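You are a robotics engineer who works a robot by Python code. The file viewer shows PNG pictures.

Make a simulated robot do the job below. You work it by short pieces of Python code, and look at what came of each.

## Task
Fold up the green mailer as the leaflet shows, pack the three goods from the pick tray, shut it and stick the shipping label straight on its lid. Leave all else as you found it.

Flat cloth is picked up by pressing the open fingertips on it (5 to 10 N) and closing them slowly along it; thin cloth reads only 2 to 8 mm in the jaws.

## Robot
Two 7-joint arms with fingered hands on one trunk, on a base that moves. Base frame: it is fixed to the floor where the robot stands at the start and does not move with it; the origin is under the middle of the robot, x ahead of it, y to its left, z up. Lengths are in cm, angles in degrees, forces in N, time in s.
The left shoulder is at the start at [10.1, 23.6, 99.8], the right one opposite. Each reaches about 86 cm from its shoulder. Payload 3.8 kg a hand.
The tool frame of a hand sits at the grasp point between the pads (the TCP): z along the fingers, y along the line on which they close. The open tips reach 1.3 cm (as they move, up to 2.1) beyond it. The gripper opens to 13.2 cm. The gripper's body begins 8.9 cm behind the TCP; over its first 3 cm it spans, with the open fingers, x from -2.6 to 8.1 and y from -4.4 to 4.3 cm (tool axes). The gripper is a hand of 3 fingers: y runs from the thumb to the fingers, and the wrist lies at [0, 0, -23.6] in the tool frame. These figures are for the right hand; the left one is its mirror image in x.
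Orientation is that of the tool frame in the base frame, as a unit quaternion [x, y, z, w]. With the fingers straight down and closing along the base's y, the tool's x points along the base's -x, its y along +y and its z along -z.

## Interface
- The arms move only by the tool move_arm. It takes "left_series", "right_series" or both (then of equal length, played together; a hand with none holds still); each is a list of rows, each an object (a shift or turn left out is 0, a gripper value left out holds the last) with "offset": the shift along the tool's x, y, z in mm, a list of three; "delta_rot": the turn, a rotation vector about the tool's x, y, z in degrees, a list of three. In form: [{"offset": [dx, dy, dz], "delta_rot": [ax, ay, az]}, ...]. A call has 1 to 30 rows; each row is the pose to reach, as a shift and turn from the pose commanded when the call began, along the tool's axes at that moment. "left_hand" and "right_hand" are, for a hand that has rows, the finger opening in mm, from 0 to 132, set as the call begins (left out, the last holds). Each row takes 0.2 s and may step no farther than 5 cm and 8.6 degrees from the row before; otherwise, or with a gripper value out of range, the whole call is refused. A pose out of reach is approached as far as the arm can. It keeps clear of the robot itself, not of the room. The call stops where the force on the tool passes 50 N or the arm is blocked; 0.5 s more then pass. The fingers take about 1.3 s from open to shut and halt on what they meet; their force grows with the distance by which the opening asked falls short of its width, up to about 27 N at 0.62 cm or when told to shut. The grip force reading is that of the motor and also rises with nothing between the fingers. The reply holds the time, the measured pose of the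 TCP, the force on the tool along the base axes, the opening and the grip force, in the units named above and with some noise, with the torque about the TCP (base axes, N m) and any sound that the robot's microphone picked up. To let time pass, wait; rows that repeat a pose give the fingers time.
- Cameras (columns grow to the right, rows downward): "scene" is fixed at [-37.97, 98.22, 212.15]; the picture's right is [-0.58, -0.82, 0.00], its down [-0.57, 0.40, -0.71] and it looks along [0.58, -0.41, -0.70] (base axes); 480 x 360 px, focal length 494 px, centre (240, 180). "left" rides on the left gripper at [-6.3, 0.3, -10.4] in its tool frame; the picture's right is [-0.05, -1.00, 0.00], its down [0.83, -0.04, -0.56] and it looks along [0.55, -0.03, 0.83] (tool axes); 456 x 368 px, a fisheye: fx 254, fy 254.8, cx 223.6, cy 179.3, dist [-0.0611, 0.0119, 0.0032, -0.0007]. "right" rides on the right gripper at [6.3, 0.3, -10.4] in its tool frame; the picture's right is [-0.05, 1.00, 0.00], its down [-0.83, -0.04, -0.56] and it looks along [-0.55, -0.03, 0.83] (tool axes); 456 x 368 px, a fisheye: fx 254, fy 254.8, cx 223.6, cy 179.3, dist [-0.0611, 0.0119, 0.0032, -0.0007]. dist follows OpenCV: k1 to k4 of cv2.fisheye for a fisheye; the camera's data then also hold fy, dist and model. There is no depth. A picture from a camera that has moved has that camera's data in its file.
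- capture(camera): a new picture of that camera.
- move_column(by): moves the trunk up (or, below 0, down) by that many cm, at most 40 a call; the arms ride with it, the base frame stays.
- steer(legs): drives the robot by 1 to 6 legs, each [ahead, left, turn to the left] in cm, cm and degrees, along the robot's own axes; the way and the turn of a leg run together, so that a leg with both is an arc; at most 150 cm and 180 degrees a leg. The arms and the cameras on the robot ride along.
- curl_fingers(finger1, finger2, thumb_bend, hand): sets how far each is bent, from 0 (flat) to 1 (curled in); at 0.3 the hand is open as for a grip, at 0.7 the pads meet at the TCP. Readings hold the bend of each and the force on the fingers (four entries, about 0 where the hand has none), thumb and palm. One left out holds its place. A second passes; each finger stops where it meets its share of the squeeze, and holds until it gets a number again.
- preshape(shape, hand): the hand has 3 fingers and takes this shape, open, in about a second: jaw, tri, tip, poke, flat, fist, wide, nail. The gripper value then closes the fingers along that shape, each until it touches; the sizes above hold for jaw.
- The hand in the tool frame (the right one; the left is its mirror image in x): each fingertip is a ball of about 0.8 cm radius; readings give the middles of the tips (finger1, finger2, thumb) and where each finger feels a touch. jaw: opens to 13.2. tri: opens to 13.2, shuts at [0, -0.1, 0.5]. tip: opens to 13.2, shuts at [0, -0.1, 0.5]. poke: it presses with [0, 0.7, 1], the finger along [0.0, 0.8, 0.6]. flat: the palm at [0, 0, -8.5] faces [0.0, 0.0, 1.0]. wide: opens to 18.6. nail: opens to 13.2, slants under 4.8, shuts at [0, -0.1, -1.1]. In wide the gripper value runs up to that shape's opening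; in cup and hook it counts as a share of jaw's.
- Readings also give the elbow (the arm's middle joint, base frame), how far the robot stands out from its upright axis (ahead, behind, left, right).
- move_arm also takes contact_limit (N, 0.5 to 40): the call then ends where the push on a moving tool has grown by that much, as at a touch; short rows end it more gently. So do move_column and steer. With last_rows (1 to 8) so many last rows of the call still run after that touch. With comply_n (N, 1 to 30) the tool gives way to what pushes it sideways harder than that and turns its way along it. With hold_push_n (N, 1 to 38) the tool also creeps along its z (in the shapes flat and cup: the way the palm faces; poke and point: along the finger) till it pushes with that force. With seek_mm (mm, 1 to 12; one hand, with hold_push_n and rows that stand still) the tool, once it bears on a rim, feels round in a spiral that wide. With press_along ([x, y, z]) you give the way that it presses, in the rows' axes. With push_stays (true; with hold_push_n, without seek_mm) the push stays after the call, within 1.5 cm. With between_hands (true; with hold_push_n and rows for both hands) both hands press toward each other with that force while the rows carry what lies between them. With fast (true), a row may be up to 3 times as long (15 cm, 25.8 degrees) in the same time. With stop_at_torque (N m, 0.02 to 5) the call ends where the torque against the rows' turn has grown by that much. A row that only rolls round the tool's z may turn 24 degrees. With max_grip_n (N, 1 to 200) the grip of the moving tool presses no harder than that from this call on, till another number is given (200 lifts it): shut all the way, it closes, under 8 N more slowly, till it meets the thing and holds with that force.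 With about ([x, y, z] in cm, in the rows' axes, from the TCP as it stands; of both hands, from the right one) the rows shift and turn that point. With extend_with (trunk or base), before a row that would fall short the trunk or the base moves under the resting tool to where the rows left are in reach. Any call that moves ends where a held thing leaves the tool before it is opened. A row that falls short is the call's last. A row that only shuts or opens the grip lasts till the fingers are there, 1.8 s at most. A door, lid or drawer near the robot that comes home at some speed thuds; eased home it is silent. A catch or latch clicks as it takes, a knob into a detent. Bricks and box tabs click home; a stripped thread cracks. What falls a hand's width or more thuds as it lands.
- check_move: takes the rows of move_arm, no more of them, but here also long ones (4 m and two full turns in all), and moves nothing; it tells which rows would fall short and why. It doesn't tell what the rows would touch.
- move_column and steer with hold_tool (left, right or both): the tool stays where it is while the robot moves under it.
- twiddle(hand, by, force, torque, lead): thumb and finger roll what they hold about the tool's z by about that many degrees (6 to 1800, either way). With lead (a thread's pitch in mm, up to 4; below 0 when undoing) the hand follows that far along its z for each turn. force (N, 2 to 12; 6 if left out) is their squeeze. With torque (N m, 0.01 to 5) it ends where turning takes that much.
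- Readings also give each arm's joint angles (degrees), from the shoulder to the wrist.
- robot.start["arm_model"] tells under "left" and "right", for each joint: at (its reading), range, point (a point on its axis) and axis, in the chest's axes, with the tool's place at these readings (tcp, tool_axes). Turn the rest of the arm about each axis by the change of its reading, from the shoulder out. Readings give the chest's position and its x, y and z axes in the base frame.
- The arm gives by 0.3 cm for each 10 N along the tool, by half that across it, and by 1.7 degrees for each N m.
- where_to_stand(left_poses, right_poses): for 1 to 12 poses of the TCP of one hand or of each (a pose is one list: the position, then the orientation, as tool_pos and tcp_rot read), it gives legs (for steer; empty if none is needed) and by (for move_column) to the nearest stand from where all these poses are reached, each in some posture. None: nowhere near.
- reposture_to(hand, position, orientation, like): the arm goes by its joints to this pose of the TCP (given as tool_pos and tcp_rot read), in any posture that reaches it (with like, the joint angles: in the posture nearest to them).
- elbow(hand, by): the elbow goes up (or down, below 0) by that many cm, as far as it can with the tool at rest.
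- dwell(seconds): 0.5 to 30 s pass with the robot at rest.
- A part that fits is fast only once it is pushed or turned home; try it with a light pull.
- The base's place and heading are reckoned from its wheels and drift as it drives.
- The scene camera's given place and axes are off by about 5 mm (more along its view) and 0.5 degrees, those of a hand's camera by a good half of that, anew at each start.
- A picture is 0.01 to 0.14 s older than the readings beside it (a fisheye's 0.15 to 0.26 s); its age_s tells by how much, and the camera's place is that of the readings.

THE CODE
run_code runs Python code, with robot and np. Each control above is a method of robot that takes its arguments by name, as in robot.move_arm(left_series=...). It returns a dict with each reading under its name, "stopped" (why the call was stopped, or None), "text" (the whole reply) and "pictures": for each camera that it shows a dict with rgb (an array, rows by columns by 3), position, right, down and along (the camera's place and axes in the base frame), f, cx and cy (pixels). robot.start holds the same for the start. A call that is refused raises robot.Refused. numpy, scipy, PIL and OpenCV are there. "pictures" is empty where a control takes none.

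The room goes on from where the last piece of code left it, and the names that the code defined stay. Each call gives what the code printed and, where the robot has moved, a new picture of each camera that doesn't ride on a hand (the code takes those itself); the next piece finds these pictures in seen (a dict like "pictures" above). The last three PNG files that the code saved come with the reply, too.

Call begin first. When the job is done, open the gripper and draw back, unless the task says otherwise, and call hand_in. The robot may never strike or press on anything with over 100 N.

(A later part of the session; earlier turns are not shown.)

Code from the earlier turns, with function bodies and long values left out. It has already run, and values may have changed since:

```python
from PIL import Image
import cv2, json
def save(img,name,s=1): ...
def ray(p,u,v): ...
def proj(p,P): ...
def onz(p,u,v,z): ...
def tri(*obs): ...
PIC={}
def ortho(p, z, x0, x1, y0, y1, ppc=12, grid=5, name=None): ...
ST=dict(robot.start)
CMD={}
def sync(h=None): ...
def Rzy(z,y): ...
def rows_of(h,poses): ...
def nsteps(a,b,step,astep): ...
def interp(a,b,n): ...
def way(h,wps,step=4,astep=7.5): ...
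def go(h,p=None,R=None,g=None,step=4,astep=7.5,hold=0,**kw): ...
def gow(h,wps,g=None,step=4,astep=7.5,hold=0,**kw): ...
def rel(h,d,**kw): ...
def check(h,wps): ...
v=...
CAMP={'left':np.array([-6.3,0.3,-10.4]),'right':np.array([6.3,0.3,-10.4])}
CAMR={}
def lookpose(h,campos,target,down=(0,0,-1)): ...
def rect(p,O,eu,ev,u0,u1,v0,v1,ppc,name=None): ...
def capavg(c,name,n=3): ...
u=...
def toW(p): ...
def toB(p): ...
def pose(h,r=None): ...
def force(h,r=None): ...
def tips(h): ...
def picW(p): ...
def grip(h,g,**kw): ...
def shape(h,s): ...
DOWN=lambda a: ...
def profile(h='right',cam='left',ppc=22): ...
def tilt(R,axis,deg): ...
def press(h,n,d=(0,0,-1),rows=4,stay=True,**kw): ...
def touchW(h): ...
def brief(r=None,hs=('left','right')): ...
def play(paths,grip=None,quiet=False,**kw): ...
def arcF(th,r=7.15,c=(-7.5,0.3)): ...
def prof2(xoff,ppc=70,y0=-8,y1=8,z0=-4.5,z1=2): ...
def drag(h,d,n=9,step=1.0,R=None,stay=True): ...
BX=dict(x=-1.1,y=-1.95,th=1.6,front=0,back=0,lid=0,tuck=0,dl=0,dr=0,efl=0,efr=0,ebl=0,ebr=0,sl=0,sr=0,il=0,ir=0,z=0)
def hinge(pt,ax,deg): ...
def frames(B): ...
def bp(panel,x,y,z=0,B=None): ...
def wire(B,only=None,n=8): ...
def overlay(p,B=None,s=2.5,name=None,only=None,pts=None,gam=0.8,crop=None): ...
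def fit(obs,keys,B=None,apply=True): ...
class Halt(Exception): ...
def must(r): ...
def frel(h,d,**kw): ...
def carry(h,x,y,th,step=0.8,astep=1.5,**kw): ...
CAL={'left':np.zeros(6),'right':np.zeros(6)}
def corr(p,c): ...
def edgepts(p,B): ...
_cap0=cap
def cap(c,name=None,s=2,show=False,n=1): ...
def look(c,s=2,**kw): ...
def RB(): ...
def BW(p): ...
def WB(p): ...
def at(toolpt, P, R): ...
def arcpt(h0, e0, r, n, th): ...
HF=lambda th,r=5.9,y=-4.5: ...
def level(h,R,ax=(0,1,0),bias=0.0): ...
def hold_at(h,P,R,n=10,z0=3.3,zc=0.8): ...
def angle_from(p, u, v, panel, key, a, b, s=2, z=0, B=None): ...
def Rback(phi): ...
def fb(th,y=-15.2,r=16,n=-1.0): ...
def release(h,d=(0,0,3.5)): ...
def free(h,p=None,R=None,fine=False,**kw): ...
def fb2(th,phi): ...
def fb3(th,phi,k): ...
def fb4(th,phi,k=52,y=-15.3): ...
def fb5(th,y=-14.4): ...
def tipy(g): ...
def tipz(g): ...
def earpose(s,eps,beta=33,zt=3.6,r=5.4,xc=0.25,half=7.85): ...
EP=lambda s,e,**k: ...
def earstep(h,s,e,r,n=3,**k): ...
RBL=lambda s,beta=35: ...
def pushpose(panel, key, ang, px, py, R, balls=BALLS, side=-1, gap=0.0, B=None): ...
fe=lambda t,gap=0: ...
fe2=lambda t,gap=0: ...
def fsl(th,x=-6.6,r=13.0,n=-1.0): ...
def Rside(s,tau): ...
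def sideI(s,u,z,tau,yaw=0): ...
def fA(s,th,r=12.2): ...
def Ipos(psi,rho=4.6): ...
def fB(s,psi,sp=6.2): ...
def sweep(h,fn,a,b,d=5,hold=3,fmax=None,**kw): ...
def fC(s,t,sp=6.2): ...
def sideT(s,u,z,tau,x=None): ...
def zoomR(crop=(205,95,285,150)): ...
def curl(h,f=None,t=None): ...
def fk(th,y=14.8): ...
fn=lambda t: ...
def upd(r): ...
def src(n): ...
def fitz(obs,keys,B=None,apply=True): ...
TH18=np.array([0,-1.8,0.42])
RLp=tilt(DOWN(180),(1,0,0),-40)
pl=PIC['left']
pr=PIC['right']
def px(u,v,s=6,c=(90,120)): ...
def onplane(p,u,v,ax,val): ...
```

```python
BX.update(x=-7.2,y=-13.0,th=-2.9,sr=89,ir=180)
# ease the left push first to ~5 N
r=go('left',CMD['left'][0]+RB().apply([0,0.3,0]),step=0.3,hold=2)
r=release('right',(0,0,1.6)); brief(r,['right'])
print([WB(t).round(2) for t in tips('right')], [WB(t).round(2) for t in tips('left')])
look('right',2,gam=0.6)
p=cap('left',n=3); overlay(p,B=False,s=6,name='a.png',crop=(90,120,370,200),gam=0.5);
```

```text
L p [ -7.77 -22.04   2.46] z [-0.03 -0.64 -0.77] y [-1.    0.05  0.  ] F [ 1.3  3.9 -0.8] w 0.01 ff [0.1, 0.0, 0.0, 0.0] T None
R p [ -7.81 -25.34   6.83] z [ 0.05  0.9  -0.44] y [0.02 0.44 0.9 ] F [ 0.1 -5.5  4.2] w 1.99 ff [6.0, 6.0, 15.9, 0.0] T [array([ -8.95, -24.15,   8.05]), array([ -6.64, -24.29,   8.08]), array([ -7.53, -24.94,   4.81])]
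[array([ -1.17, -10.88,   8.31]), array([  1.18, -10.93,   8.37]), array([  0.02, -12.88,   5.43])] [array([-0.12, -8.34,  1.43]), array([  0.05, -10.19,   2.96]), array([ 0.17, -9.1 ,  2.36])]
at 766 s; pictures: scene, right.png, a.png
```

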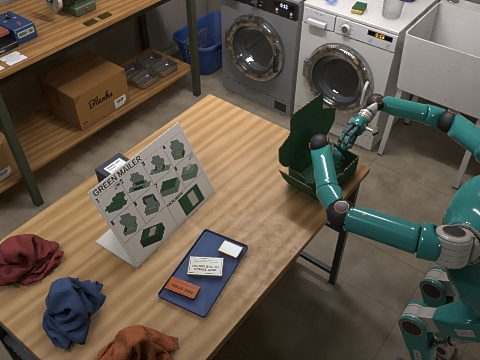

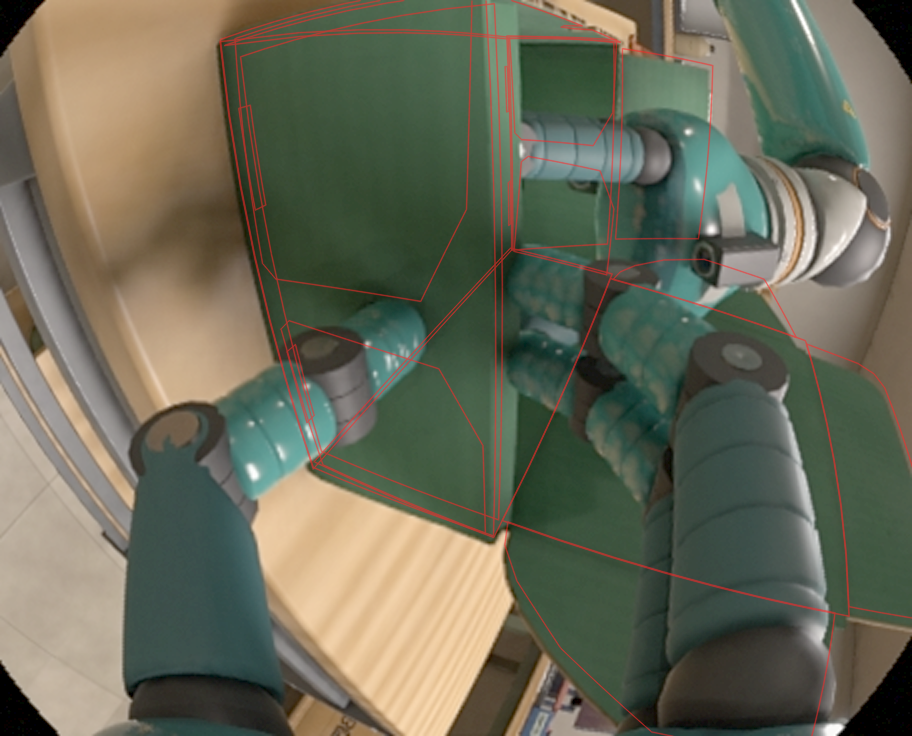

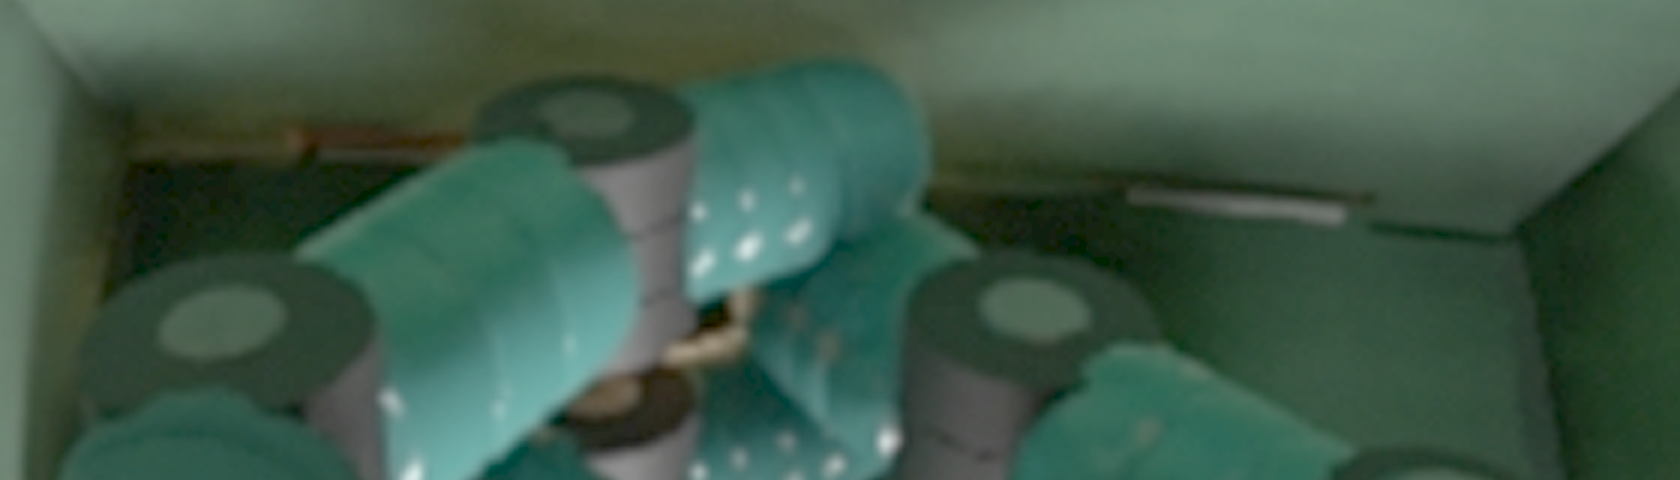

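```python
Rr=Rside(-1,70)
r=go('right',*at(TH18,(0,-12.8,6.1),Rr),step=0.5,astep=2,hold=3)
print([WB(t).round(2) for t in tips('right')], force('left').round(1))
r=press('right',12,rows=10)
print([WB(t).round(2) for t in tips('right')], force('left').round(1))
look('right',2,gam=0.6)
p=cap('left',n=3); overlay(p,B=False,s=6,name='a.png',crop=(90,120,370,200),gam=0.5);
```

```text
R p [ -7.83 -25.59   7.99] z [ 0.05  0.94 -0.34] y [0.02 0.34 0.94] F [-0.1 -5.4  1.4] w 1.98 ff [0.0, 0.1, 0.4, 0.0] T [None, None, array([ -7.56, -24.98,   5.31])]
  ** stopped in row 6 (right hand) the held thing left the tool; the commanded pose is now the measured one
STOPPED: stopped in row 6 (right hand): the held thing left the tool; the commanded pose is now the measured one
[array([ -1.17, -11.58,   9.49]), array([  1.16, -11.58,   9.35]), array([  0.06, -12.8 ,   5.61])] [0.2 4.7 0.4]
R p [ -7.85 -25.76   7.1 ] z [ 0.05  0.95 -0.32] y [0.01 0.32 0.95] F [-0.9 -3.   8.5] w 1.91 ff [6.4, 6.0, 2.0, 0.0] T [array([ -8.93, -24.36,   8.11]), array([ -6.61, -24.53,   8.13]), array([ -7.72, -25.11,   4.66])]
[array([ -1.2 , -11.56,   8.62]), array([  1.18, -11.64,   8.61]), array([ -0.02, -13.01,   5.14])] [0.1 0.4 0. ]
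at 770 s; pictures: scene, right.png, a.png
```

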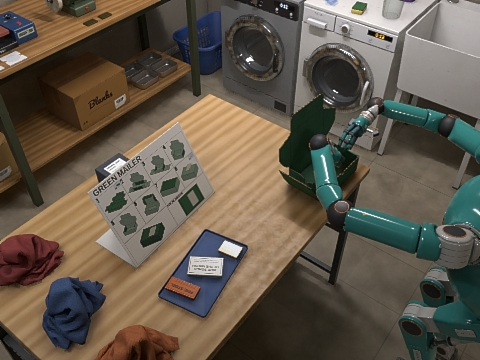

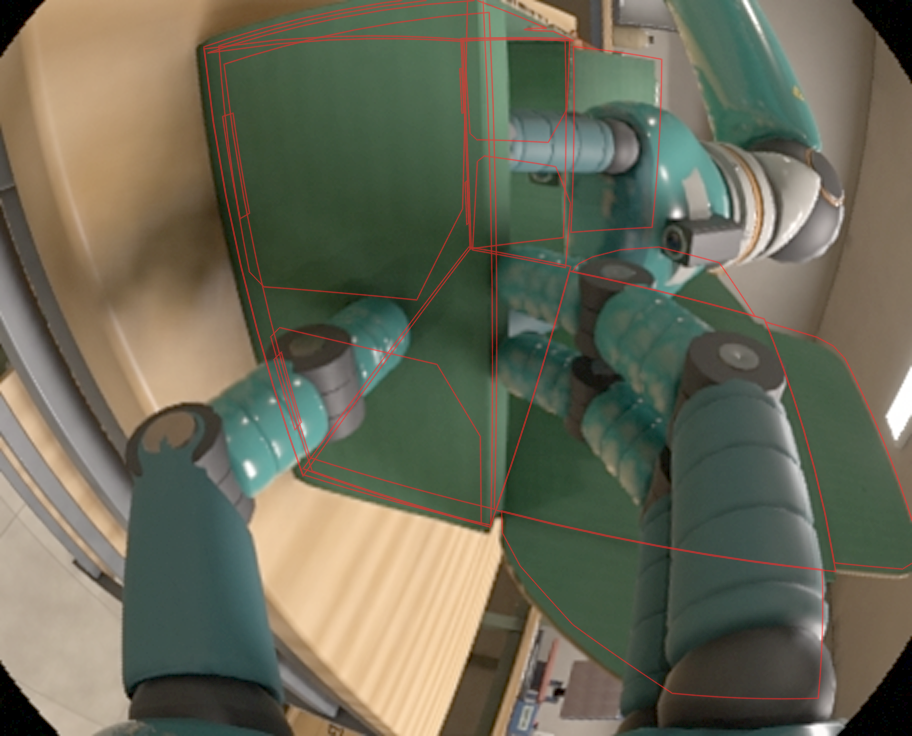

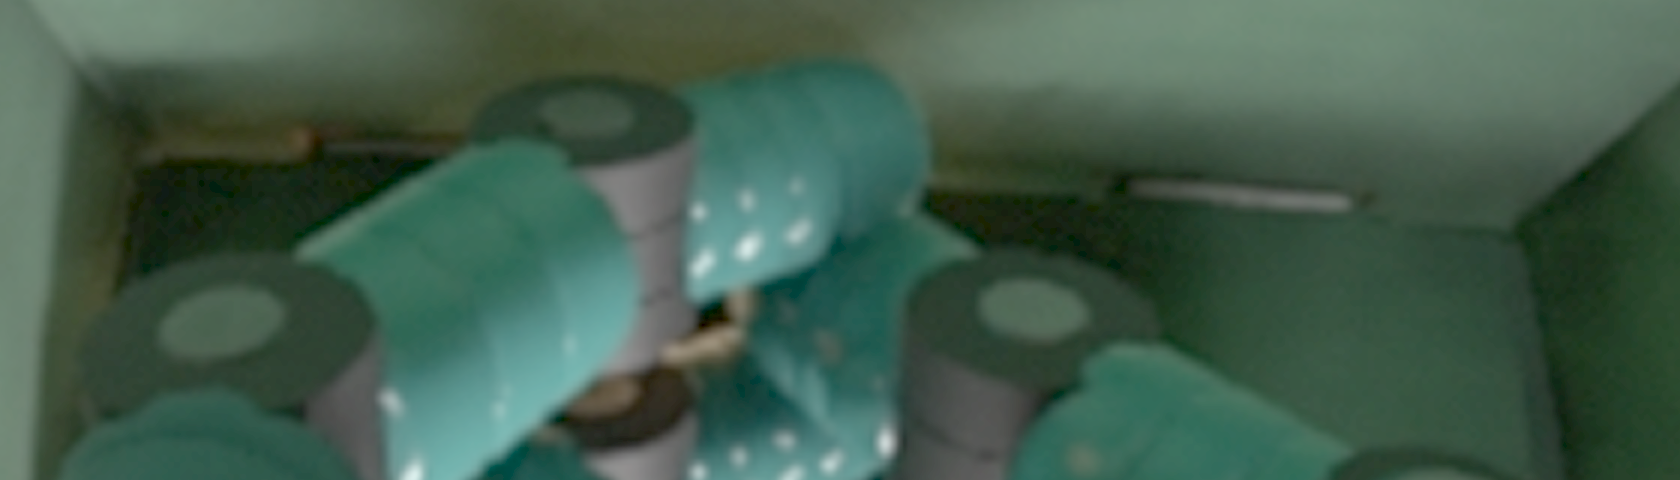

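```python
r=go('left',CMD['left'][0]+RB().apply([0,2.0,0.3]),step=0.3,hold=2)
print([WB(t).round(2) for t in tips('right')], force('right').round(1))
look('right',2,gam=0.6)
p=cap('left',n=3); overlay(p,B=False,s=6,name='a.png',crop=(90,120,370,200),gam=0.5);
overlay(p,B=False,s=2,name='left.png',gam=0.5);
```

```text
L p [ -7.76 -20.01   2.83] z [-0.04 -0.64 -0.77] y [-1.    0.06  0.  ] F [-0.1  0.2 -0. ] w 0.01 ff [0.0, 0.1, 0.0, 0.0] T None
[array([ -1.25, -11.65,   8.54]), array([  1.2 , -11.71,   8.48]), array([  0.  , -12.96,   5.15])] [-0.7 -2.7 12.1]
at 772 s; pictures: scene, right.png, a.png, left.png
```

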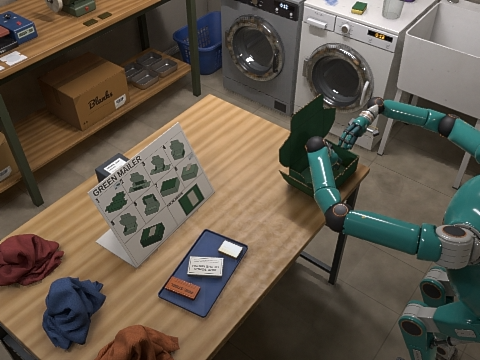

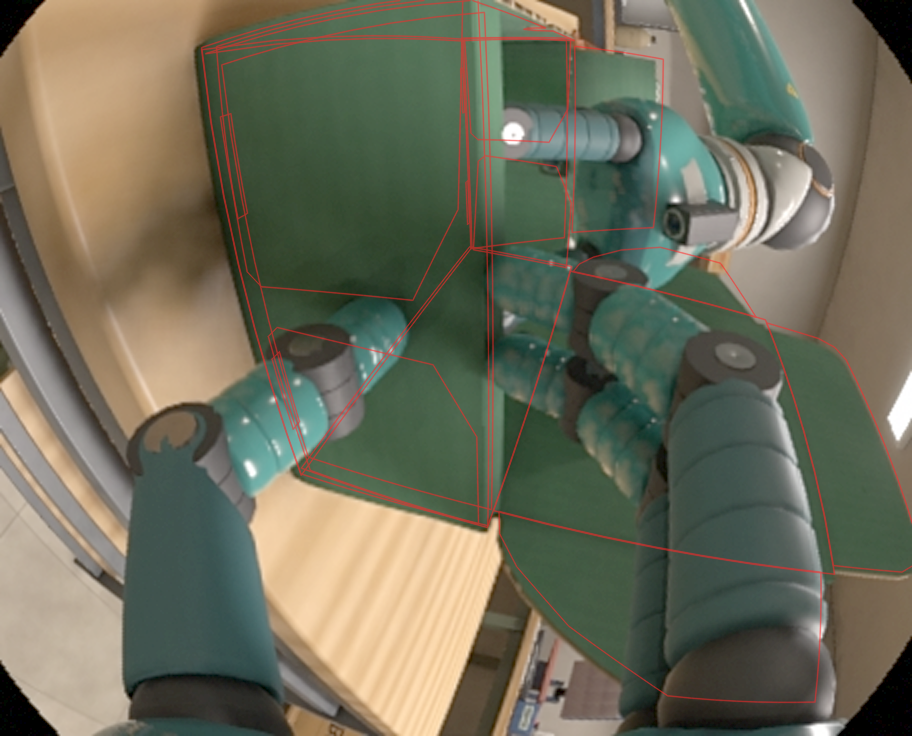

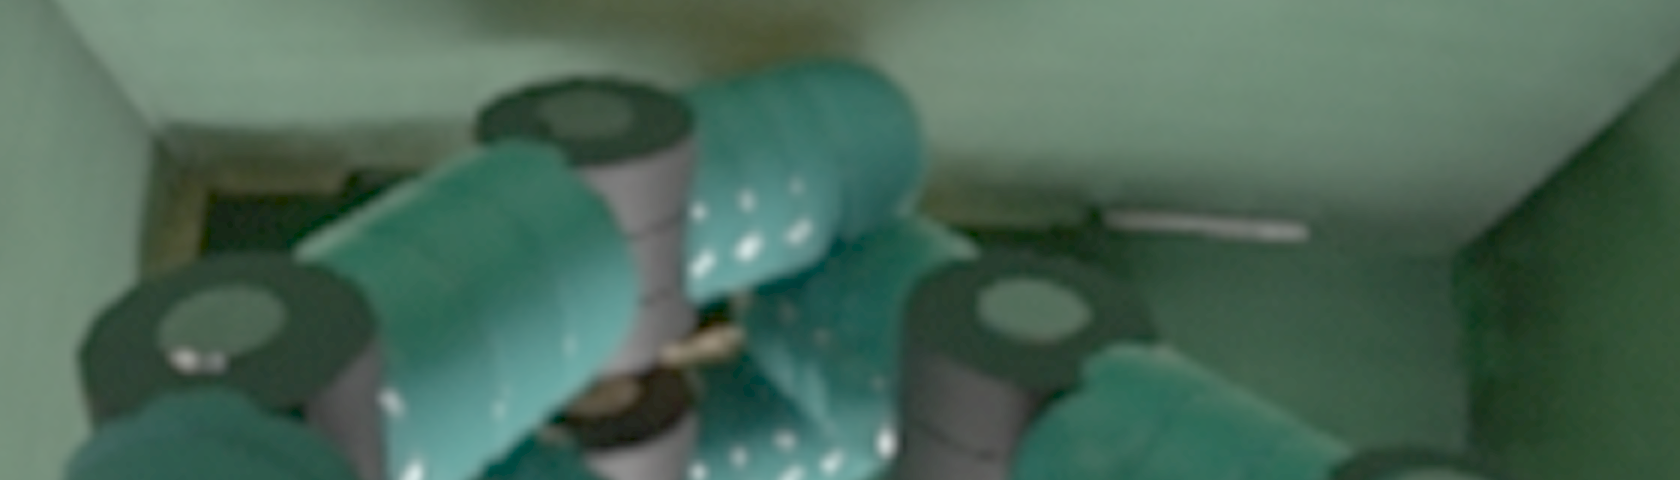

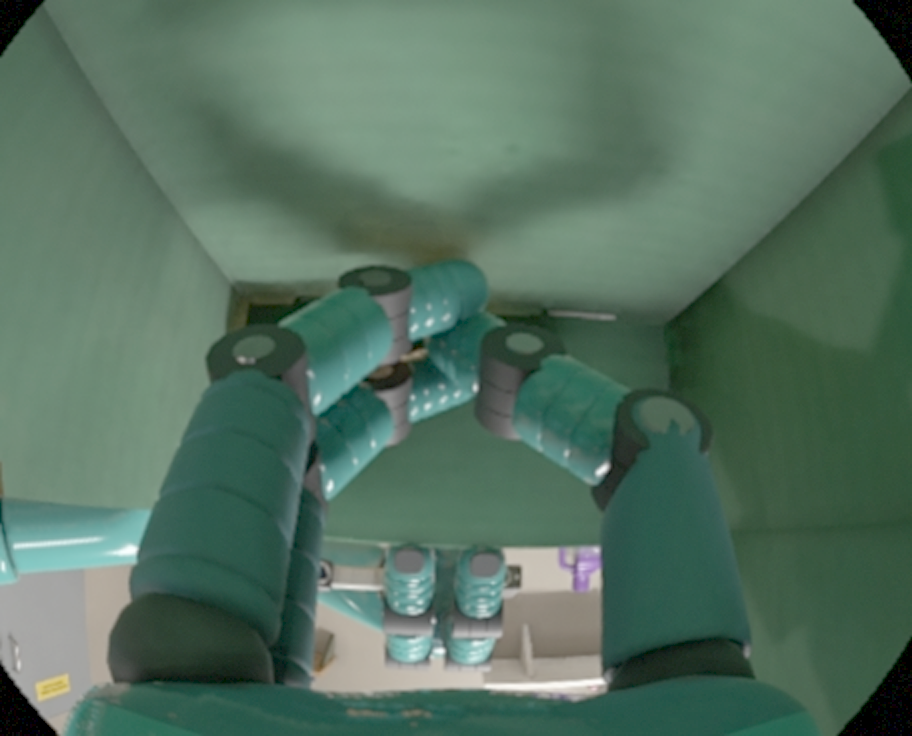

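```python
r=press('right',4,rows=10)
r=release('right',(0,-0.2,0.8)); brief(r,['right'])
r=go('right',CMD['right'][0]+RB().apply([0,-0.8,1.0]),step=0.25,hold=2)
r=go('right',CMD['right'][0]+RB().apply([0,-2,1.0]),step=0.5,hold=2)
look('right',2,gam=0.6)
p=cap('left',n=3); overlay(p,B=False,s=6,name='a.png',crop=(90,120,370,200),gam=0.5);
overlay(p,B=False,s=2,name='left.png',gam=0.5);
```

```text
R p [ -8.04 -25.66   7.18] z [ 0.05  0.94 -0.34] y [0.02 0.33 0.94] F [ 0.1 -1.8  5.6] w 1.76 ff [0.6, 0.6, 0.0, 0.0] T [array([ -9.07, -24.2 ,   7.99]), array([ -6.77, -24.38,   7.96]), None]
R p [ -7.9  -25.79   8.03] z [ 0.05  0.94 -0.34] y [0.02 0.33 0.94] F [ 0.4  0.2 -0.7] w 1.71 ff [0.0, 0.0, 0.1, 0.0] T None
R p [ -7.91 -26.64   8.99] z [ 0.05  0.94 -0.34] y [0.02 0.33 0.94] F [ 0.  -0.4  0.2] w 1.71 ff [0.0, 0.0, 0.1, 0.1] T None
R p [ -8.05 -28.64  10.09] z [ 0.05  0.94 -0.34] y [0.02 0.33 0.94] F [ 0.8 -0.1  0.3] w 1.71 ff [0.0, 0.0, 0.1, 0.0] T None
at 779 s; pictures: scene, right.png, a.png, left.png
```

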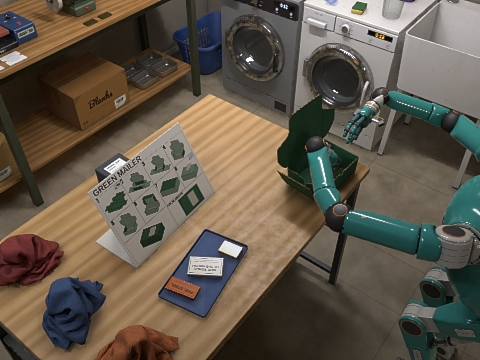

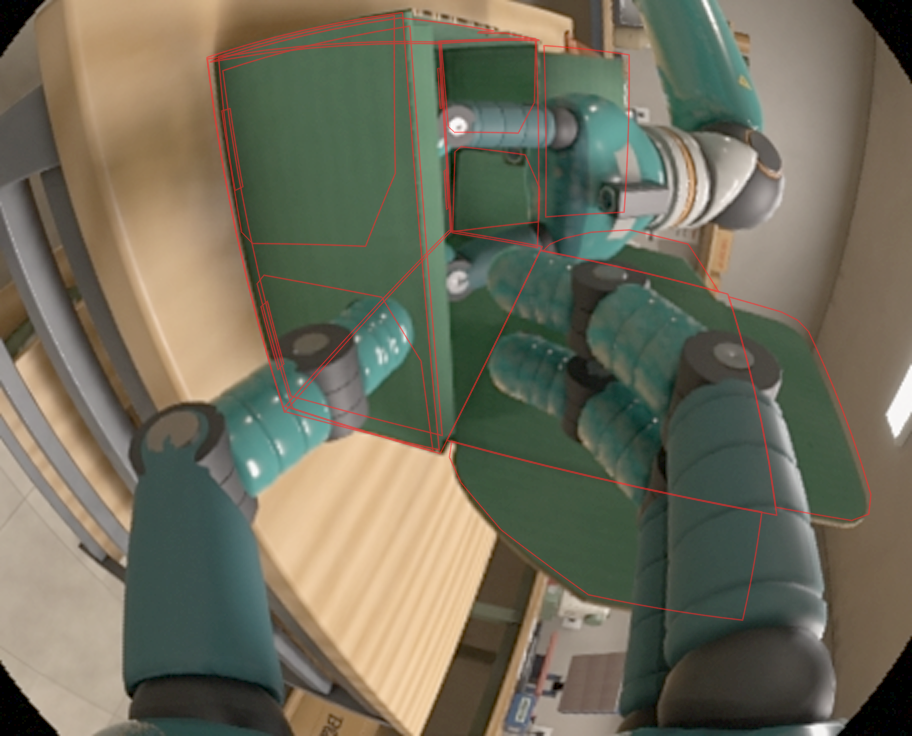

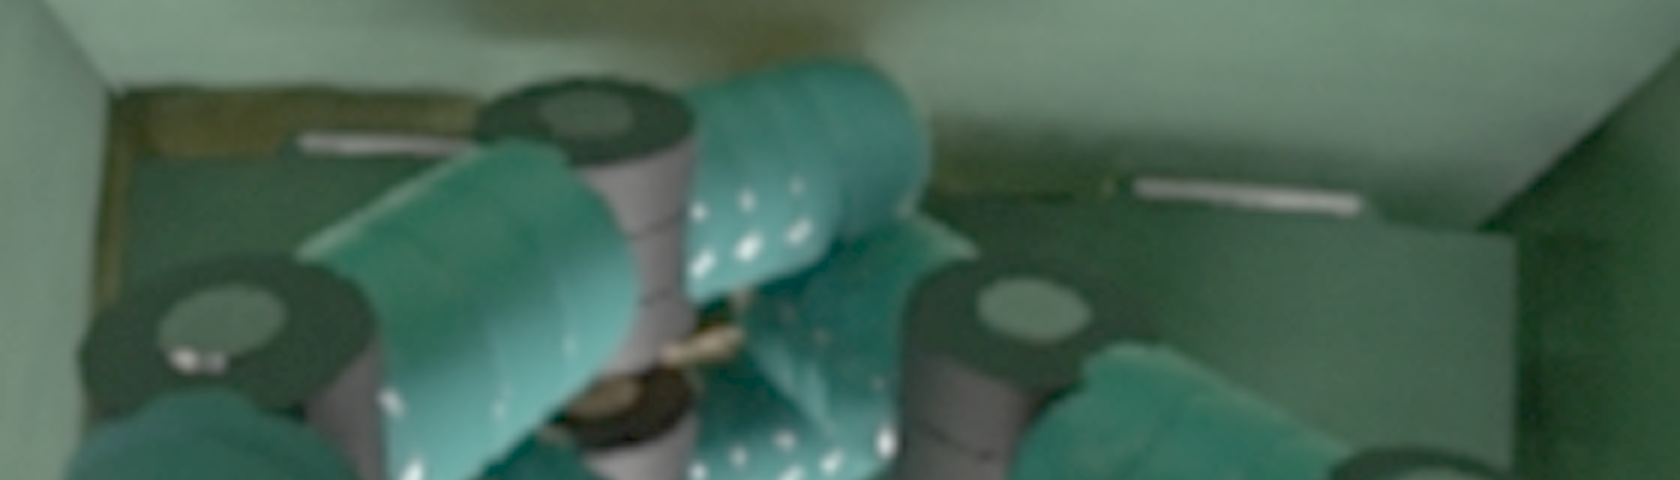

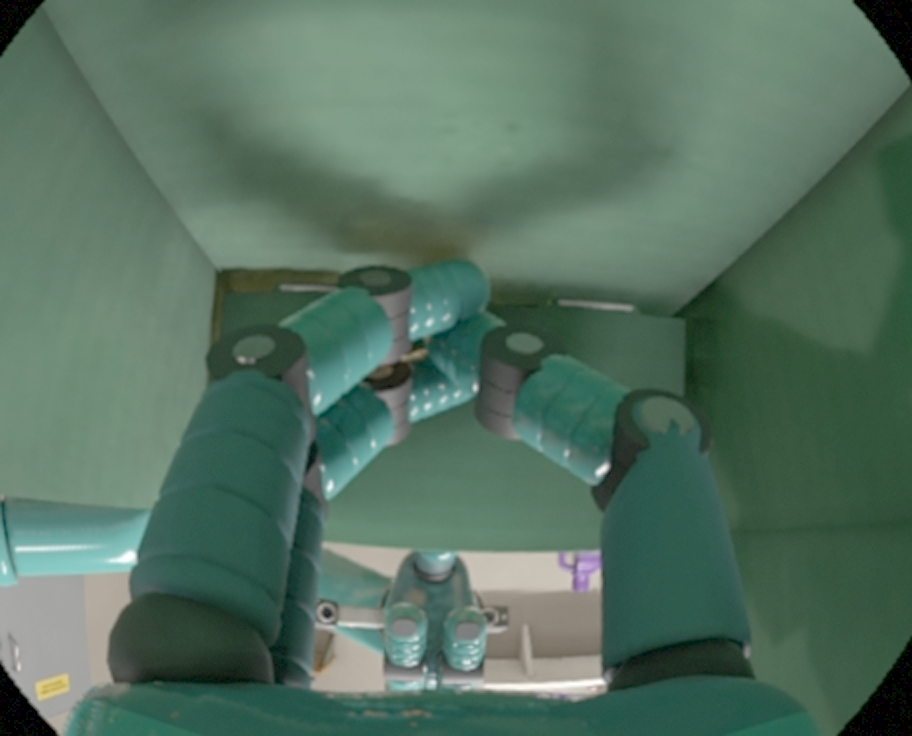

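```python
go('left',*at((0,0,0.45),(0,-4.0,3.0),RLp),step=0.6,quiet=True)
free('left',*at((0,0,0.45),(0,-1,13),RLp))
free('left',*at((0,0,0),(-1,5,20),tilt(DOWN(180),(1,0,0),-20)))
print(CAMP,CAMR['right'].as_matrix())
# candidate look poses: camera in front of the right wall's front end
c=[]
for name,R in dict(camdown=Rzy((1,0,-0.25),(0,-1,0)),camdown2=Rzy((1,0,-0.25),(0,1,0)),camleft=Rzy((1,0.0,-0.2),(0,0,1)),camright=Rzy((1,0,-0.2),(0,0,-1))).items():
    pz=at(CAMP['right'],(-15,-11.2,9),R)
    print(name,'x axis',R.as_matrix()[:,0].round(2),'TCP',WB(pz[0]).round(1))
    check('right',[at((0,0,0),(-6,-22,18),Rside(-1,50)),pz]);
```

```text
{'left': array([ -6.3,   0.3, -10.4]), 'right': array([  6.3,   0.3, -10.4])} [[-0.05 -0.83 -0.55]
 [ 1.   -0.04 -0.03]
 [-0.   -0.55  0.83]]
camdown x axis [0.24 0.   0.97] TCP [ -6.4 -10.9   0.4]
every row is in reach
right fingertips at the last pose, as now bent (base frame): [[53.0, -20.3, 81.3], [52.4, -20.5, 79.0], [51.7, -17.0, 80.2]]
camdown2 x axis [-0.24  0.   -0.97] TCP [ -3.4 -11.5  12.6]
every row is in reach
right fingertips at the last pose, as now bent (base frame): [[54.7, -17.0, 91.2], [55.3, -16.9, 93.5], [55.6, -20.4, 92.4]]
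camleft x axis [0. 1. 0.] TCP [ -4.9 -17.5   6.7]
every row is in reach
right fingertips at the last pose, as now bent (base frame): [[55.4, -23.5, 88.2], [56.0, -25.9, 88.2], [54.9, -24.9, 84.8]]
camright x axis [ 0. -1.  0.] TCP [-4.7 -4.9  7.3]
every row is in reach
right fingertips at the last pose, as now bent (base frame): [[52.5, -13.8, 85.4], [51.9, -11.4, 85.4], [52.7, -12.5, 88.9]]
at 784 s; pictures: scene
```

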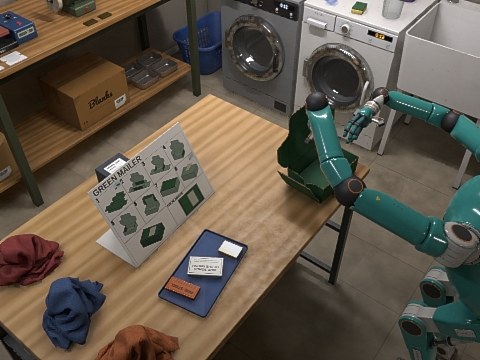

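```python
Rv=Rzy((1,0,-0.2),(0,0,1))
free('right',*at((0,0,0),(-4,-21,16),Rside(-1,70)))
free('right',*at((0,0,0),(-6,-21,16),Rv))
free('right',*at(CAMP['right'],(-14.5,-11.6,8.6),Rv),fine=True)
brief(hs=['right'])
p=cap('right',n=4); overlay(p,B=False,s=2,name='right.png',gam=0.6)
uv=proj(p,BW((-7.7,-11.2,7.0))); print(uv,WB(p['position']))
u,v=uv; overlay(p,B=False,s=9,name='a.png',crop=(max(0,u-50),max(0,v-50),u+50,v+50),gam=0.6);
```

```text
>> ['right hand out of reach, approached as far as the arm can: row 11 (row 11: joint 4 at its end (1 is at the shoulder); short by 0.3 cm and 4.0 degrees)']
  [right off by 0.71 cm 17.7 deg] chest axes: [[0.8047, 0.2426, -0.5418], [-0.2885, 0.9575, 0.0002], [0.5189, 0.1561, 0.8405]]
Traceback (most recent call last):
  File "code131", line 3, in <module>
    free('right',*at((0,0,0),(-6,-21,16),Rv))
    ~~~~^^^^^^^^^^^^^^^^^^^^^^^^^^^^^^^^^^^^^
  File "code58", line 16, in free
    if np.linalg.norm(m[0]-tgt[0])>1.5 or np.degrees((m[1].inv()*tgt[1]).magnitude())>5: raise Halt('short '+h+str(m[0])+[l for l in r['text'].split('\n') if 'reach' in l].__str__())
                                                                                         ^^^^^^^^^^^^^^^^^^^^^^^^^^^^^^^^^^^^^^^^^^^^^^^^^^^^^^^^^^^^^^^^^^^^^^^^^^^^^^^^^^^^^^^^^^^^^
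Halt: short right[-13.55 -33.72  15.91]['right hand out of reach, approached as far as the arm can: row 11 (row 11: joint 4 at its end (1 is at the shoulder); short by 0.3 cm and 4.0 degrees)']
at 789 s; pictures: scene
```

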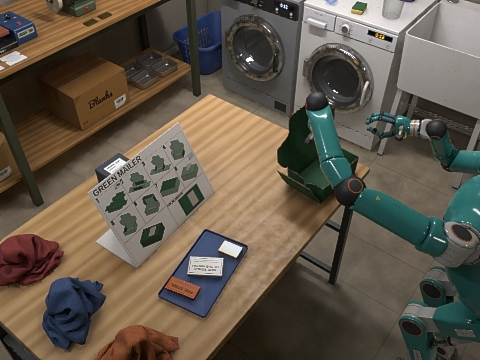

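```python
Rv=Rzy((1,0.12,-0.2),(0,0,1))
tg=at(CAMP['right'],(-14.0,-11.8,8.6),Rv); print(WB(tg[0]))
via=(tg[0]+RB().apply([-0.5,-3,2]),tg[1])
check('right',[via,tg])
free('right',*via)
free('right',*tg,fine=True)
brief(hs=['right'])
p=cap('right',n=4); overlay(p,B=False,s=2,name='right.png',gam=0.6)
uv=proj(p,BW((-7.7,-11.2,7.0))); print(uv,WB(p['position']))
u,v=uv; overlay(p,B=False,s=9,name='a.png',crop=(max(0,u-50),max(0,v-50),u+50,v+50),gam=0.6);
```

```text
[ -3.18 -16.85   6.28]
every row is in reach
right fingertips at the last pose, as now bent (base frame): [[56.6, -22.4, 87.9], [57.5, -24.7, 87.9], [56.2, -23.9, 84.5]]
R p [-11.05 -29.59   6.27] z [ 0.98  0.06 -0.19] y [0.19 0.01 0.98] F [-0.1  0.7 -0.7] w 1.71 ff [0.0, 0.0, 0.0, 0.1] T None
[200.26  43.79] [-12.83 -11.54   8.48]
at 791 s; pictures: scene, right.png, a.png
```

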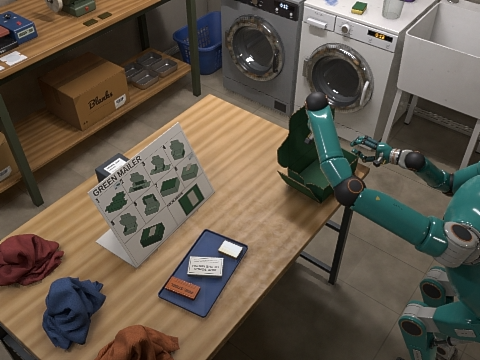

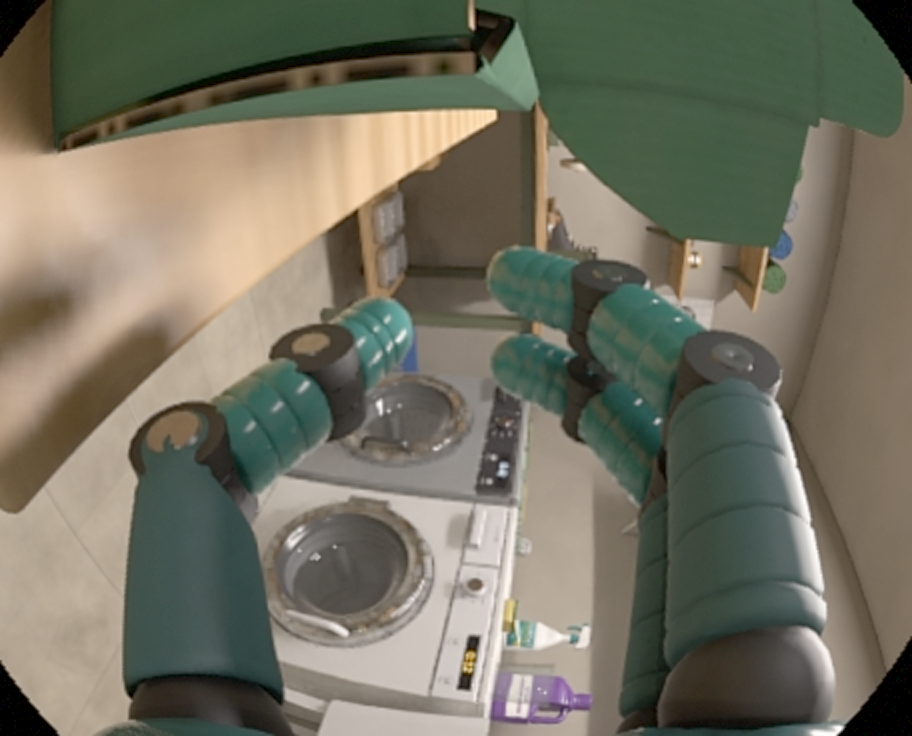

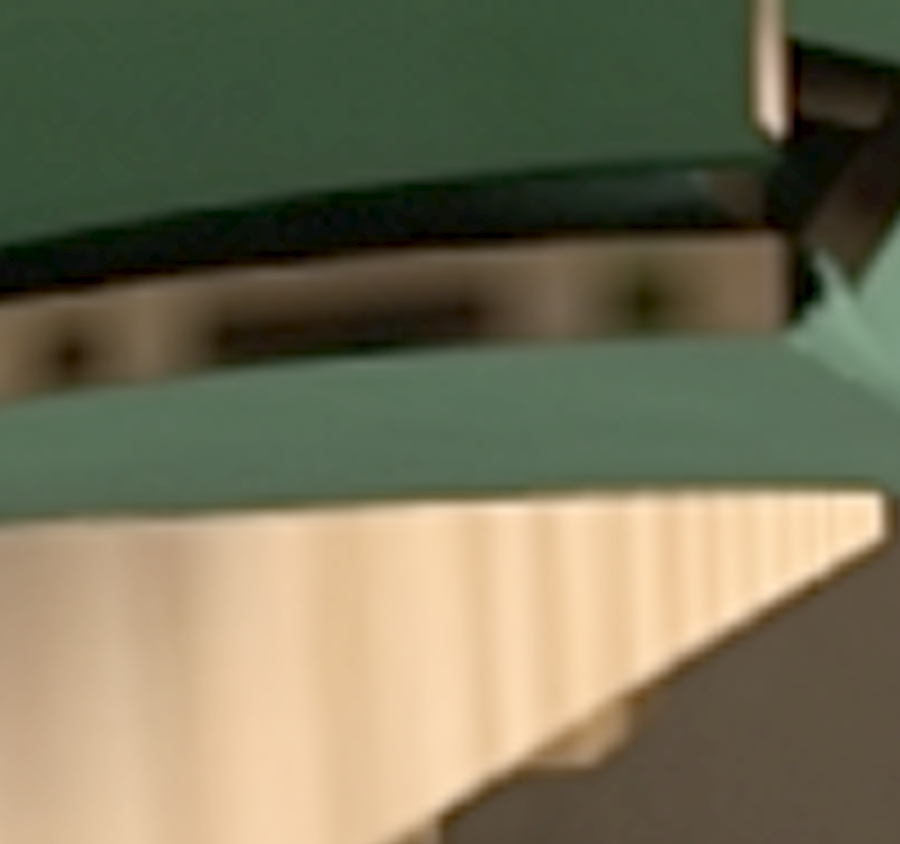

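```python
print(CAL); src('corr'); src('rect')
p0=_cap0('right',None,2,False,4); print(WB(p0['position']))
O=BW((-7.7,0,0)); eu=RB().apply([0,-1,0]); ev=np.array([0,0,1.])
im=rect(p0,O,eu,ev,9.8,13.0,6.0,9.2,250)
im=(255*(im/255.)**0.5).astype(np.uint8); Image.fromarray(im).save('a.png')
```

```text
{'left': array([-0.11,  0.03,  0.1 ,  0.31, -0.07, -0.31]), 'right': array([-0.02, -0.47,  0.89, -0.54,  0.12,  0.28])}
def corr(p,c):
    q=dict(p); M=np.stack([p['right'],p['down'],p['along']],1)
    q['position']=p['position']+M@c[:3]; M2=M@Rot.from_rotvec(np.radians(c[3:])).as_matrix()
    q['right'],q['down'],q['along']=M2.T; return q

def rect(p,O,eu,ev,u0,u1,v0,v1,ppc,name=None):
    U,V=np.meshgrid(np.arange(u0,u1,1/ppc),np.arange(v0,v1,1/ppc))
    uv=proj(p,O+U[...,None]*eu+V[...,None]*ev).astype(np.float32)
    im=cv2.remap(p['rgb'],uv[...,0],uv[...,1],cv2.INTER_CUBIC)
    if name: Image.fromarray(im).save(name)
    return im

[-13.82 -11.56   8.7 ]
at 791 s; pictures: a.png
```

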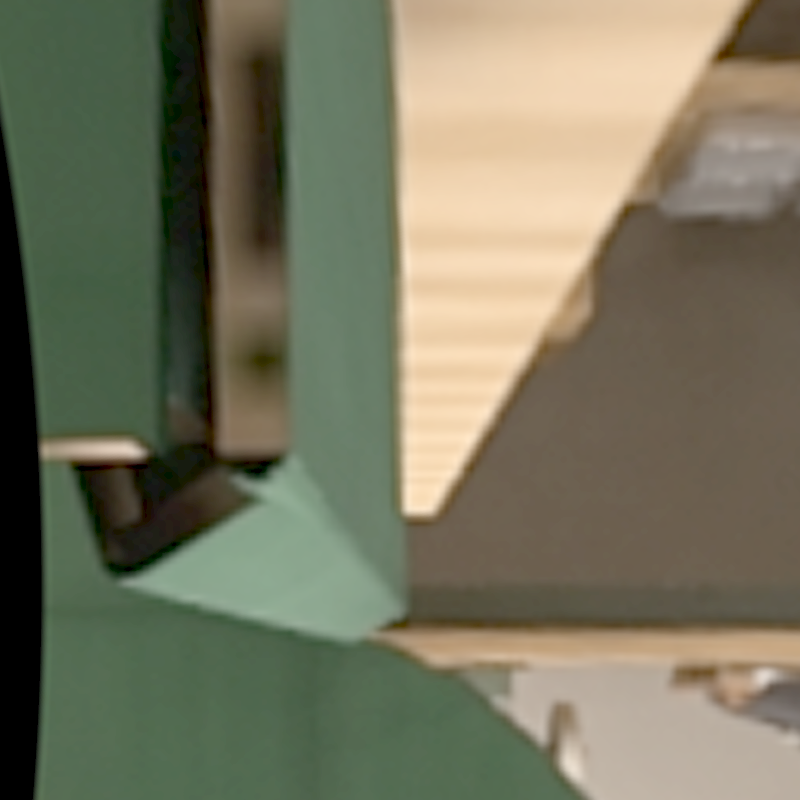

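```python
free('right',*via)
free('right',*at((0,0,0),(-2,-21,12),Rzy((0.7,0.6,-0.4),(0,0,1))))
free('right',*at((0,0,0),(0,-16,14),Rside(-1,45)))
free('right',*at((0,0,0),(0,-11,13),Rside(-1,10)),fine=True)
BX.update(ir=162)
look('right',2,gam=0.6); look('left',2,gam=0.6)
```

```text
at 798 s; pictures: scene, right.png, left.png
```

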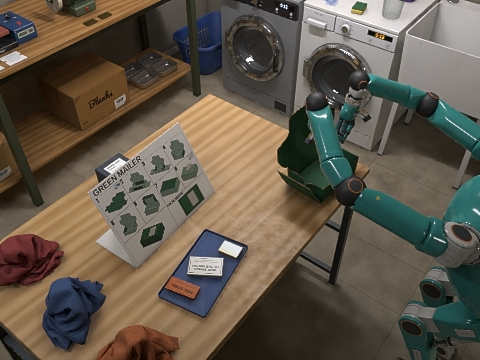

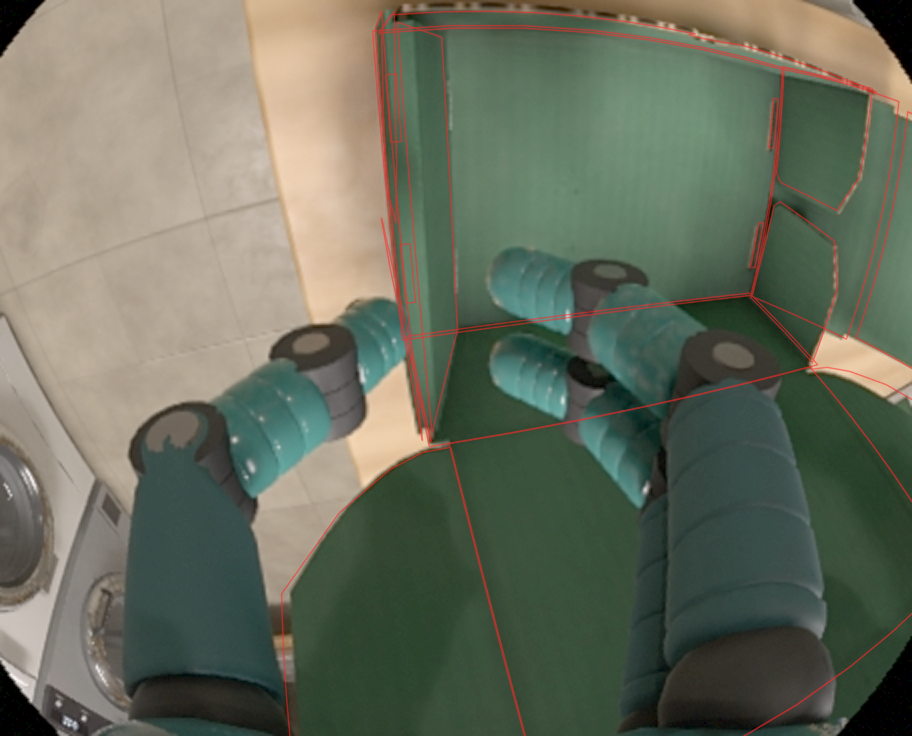

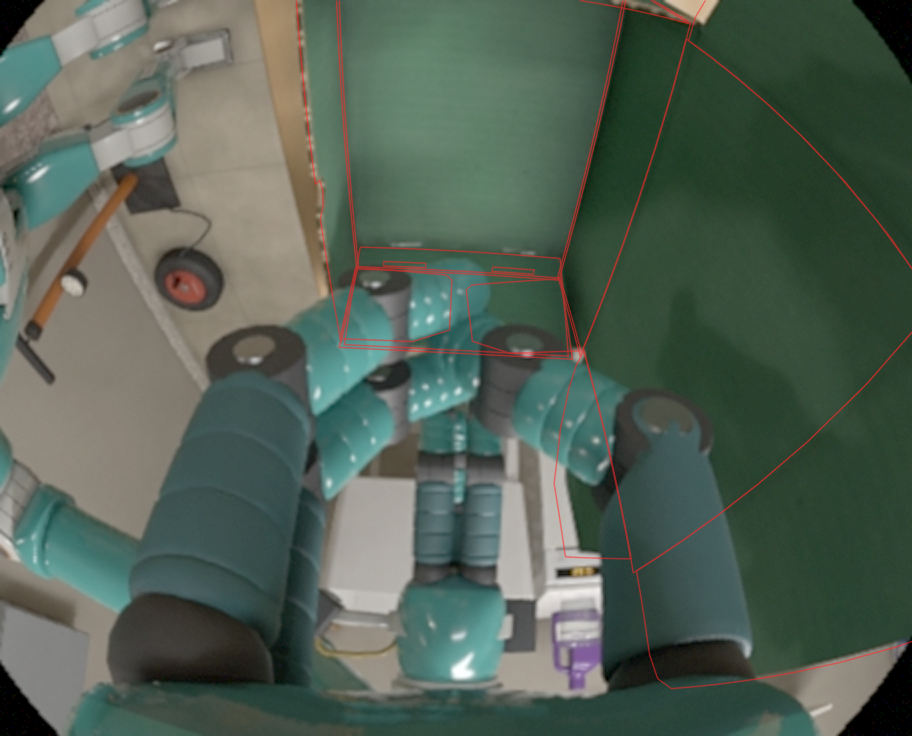

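```python
p=PIC['right']; p0=_cap0('right',None,2,False,3)
ims=[]
for q in (p,p0):
    im=rect(q,BW((0,0,8.1)),RB().apply([0,-1,0]),RB().apply([-1,0,0]),8,14,-9,9,50)
    im=np.ascontiguousarray((255*(im/255.)**0.5).astype(np.uint8))
    for u in range(9,14): cv2.line(im,((u-8)*50,0),((u-8)*50,30),(255,255,0),1); cv2.line(im,((u-8)*50,440),((u-8)*50,460),(255,255,0),1); cv2.line(im,((u-8)*50,870),((u-8)*50,900),(255,255,0),1); cv2.putText(im,str(u),((u-8)*50+2,25),0,0.5,(255,255,255),1)
    ims.append(im)
Image.fromarray(np.hstack(ims)).save('a.png'); print(WB(p['position']),WB(p0['position']))
```

```text
[ -6.11 -12.33  22.3 ] [ -6.21 -12.48  23.29]
at 798 s; pictures: a.png
```

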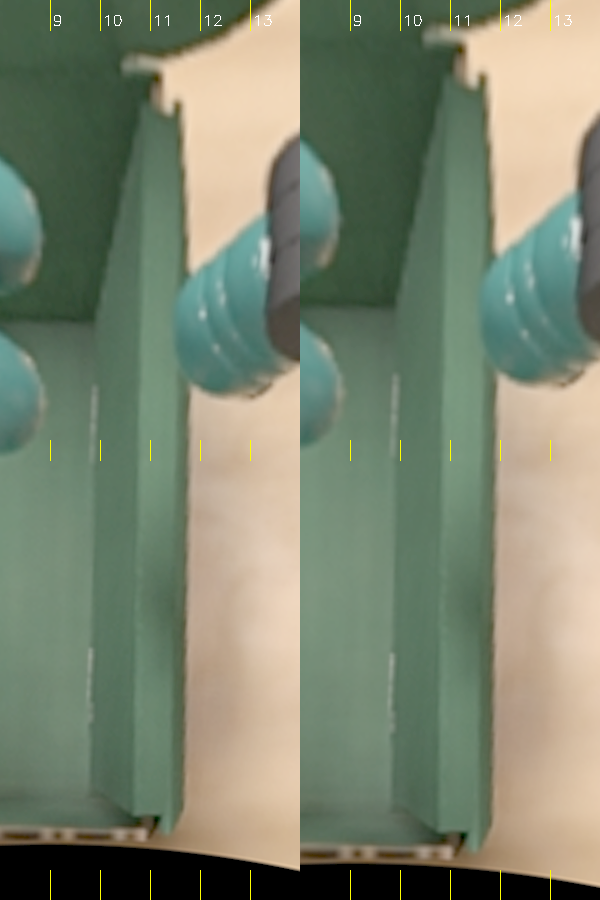

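```python
grip('right',0,n=10,quiet=True); print(ST['right_fingertips'])
Rp=Rside(-1,8)
free('right',*at((0,0,0.45),(0,-10.85,10.3),Rp),fine=True)
print([WB(t).round(2) for t in tips('right')])
free('left',*at((0,0,0.45),(0,-2.5,15),RLp))
free('left',*at((0,0,0.45),(0,-5.0,9),RLp))
free('left',*at((0,0,0.45),(0,-5.5,2.3),RLp),step=2)
ps=way('right',[at((0,0,0.45),(0,-10.85,8.3),Rp)],0.3)
r=upd(robot.move_arm(right_series=rows_of('right',ps),contact_limit=2.0)); sync('right')
r=press('right',12,rows=10)
print([WB(t).round(2) for t in tips('right')])
look('right',2,gam=0.6)
p=cap('left',n=3); overlay(p,B=False,s=6,name='a.png',crop=(90,120,370,200),gam=0.5);
overlay(p,B=False,s=2,name='left.png',gam=0.5);
```

```text
[[1.24, 0.07, 0.28], [-1.24, 0.15, 0.32], [0.0, -0.11, 0.07]]
[array([ -1.31, -10.73,  10.51]), array([  1.16, -10.62,  10.47]), array([ -0.07, -10.92,  10.69])]
R p [ -7.85 -23.72   9.14] z [ 0.01  0.14 -0.99] y [0.04 0.99 0.14] F [ 1.   1.5 10.4] w 0.0 ff [0.1, 0.0, 0.0, 0.0] T None
[array([ -1.33, -10.79,   8.89]), array([  1.14, -10.53,   8.85]), array([ -0.1 , -10.83,   9.06])]
at 810 s; pictures: scene, right.png, a.png, left.png
```

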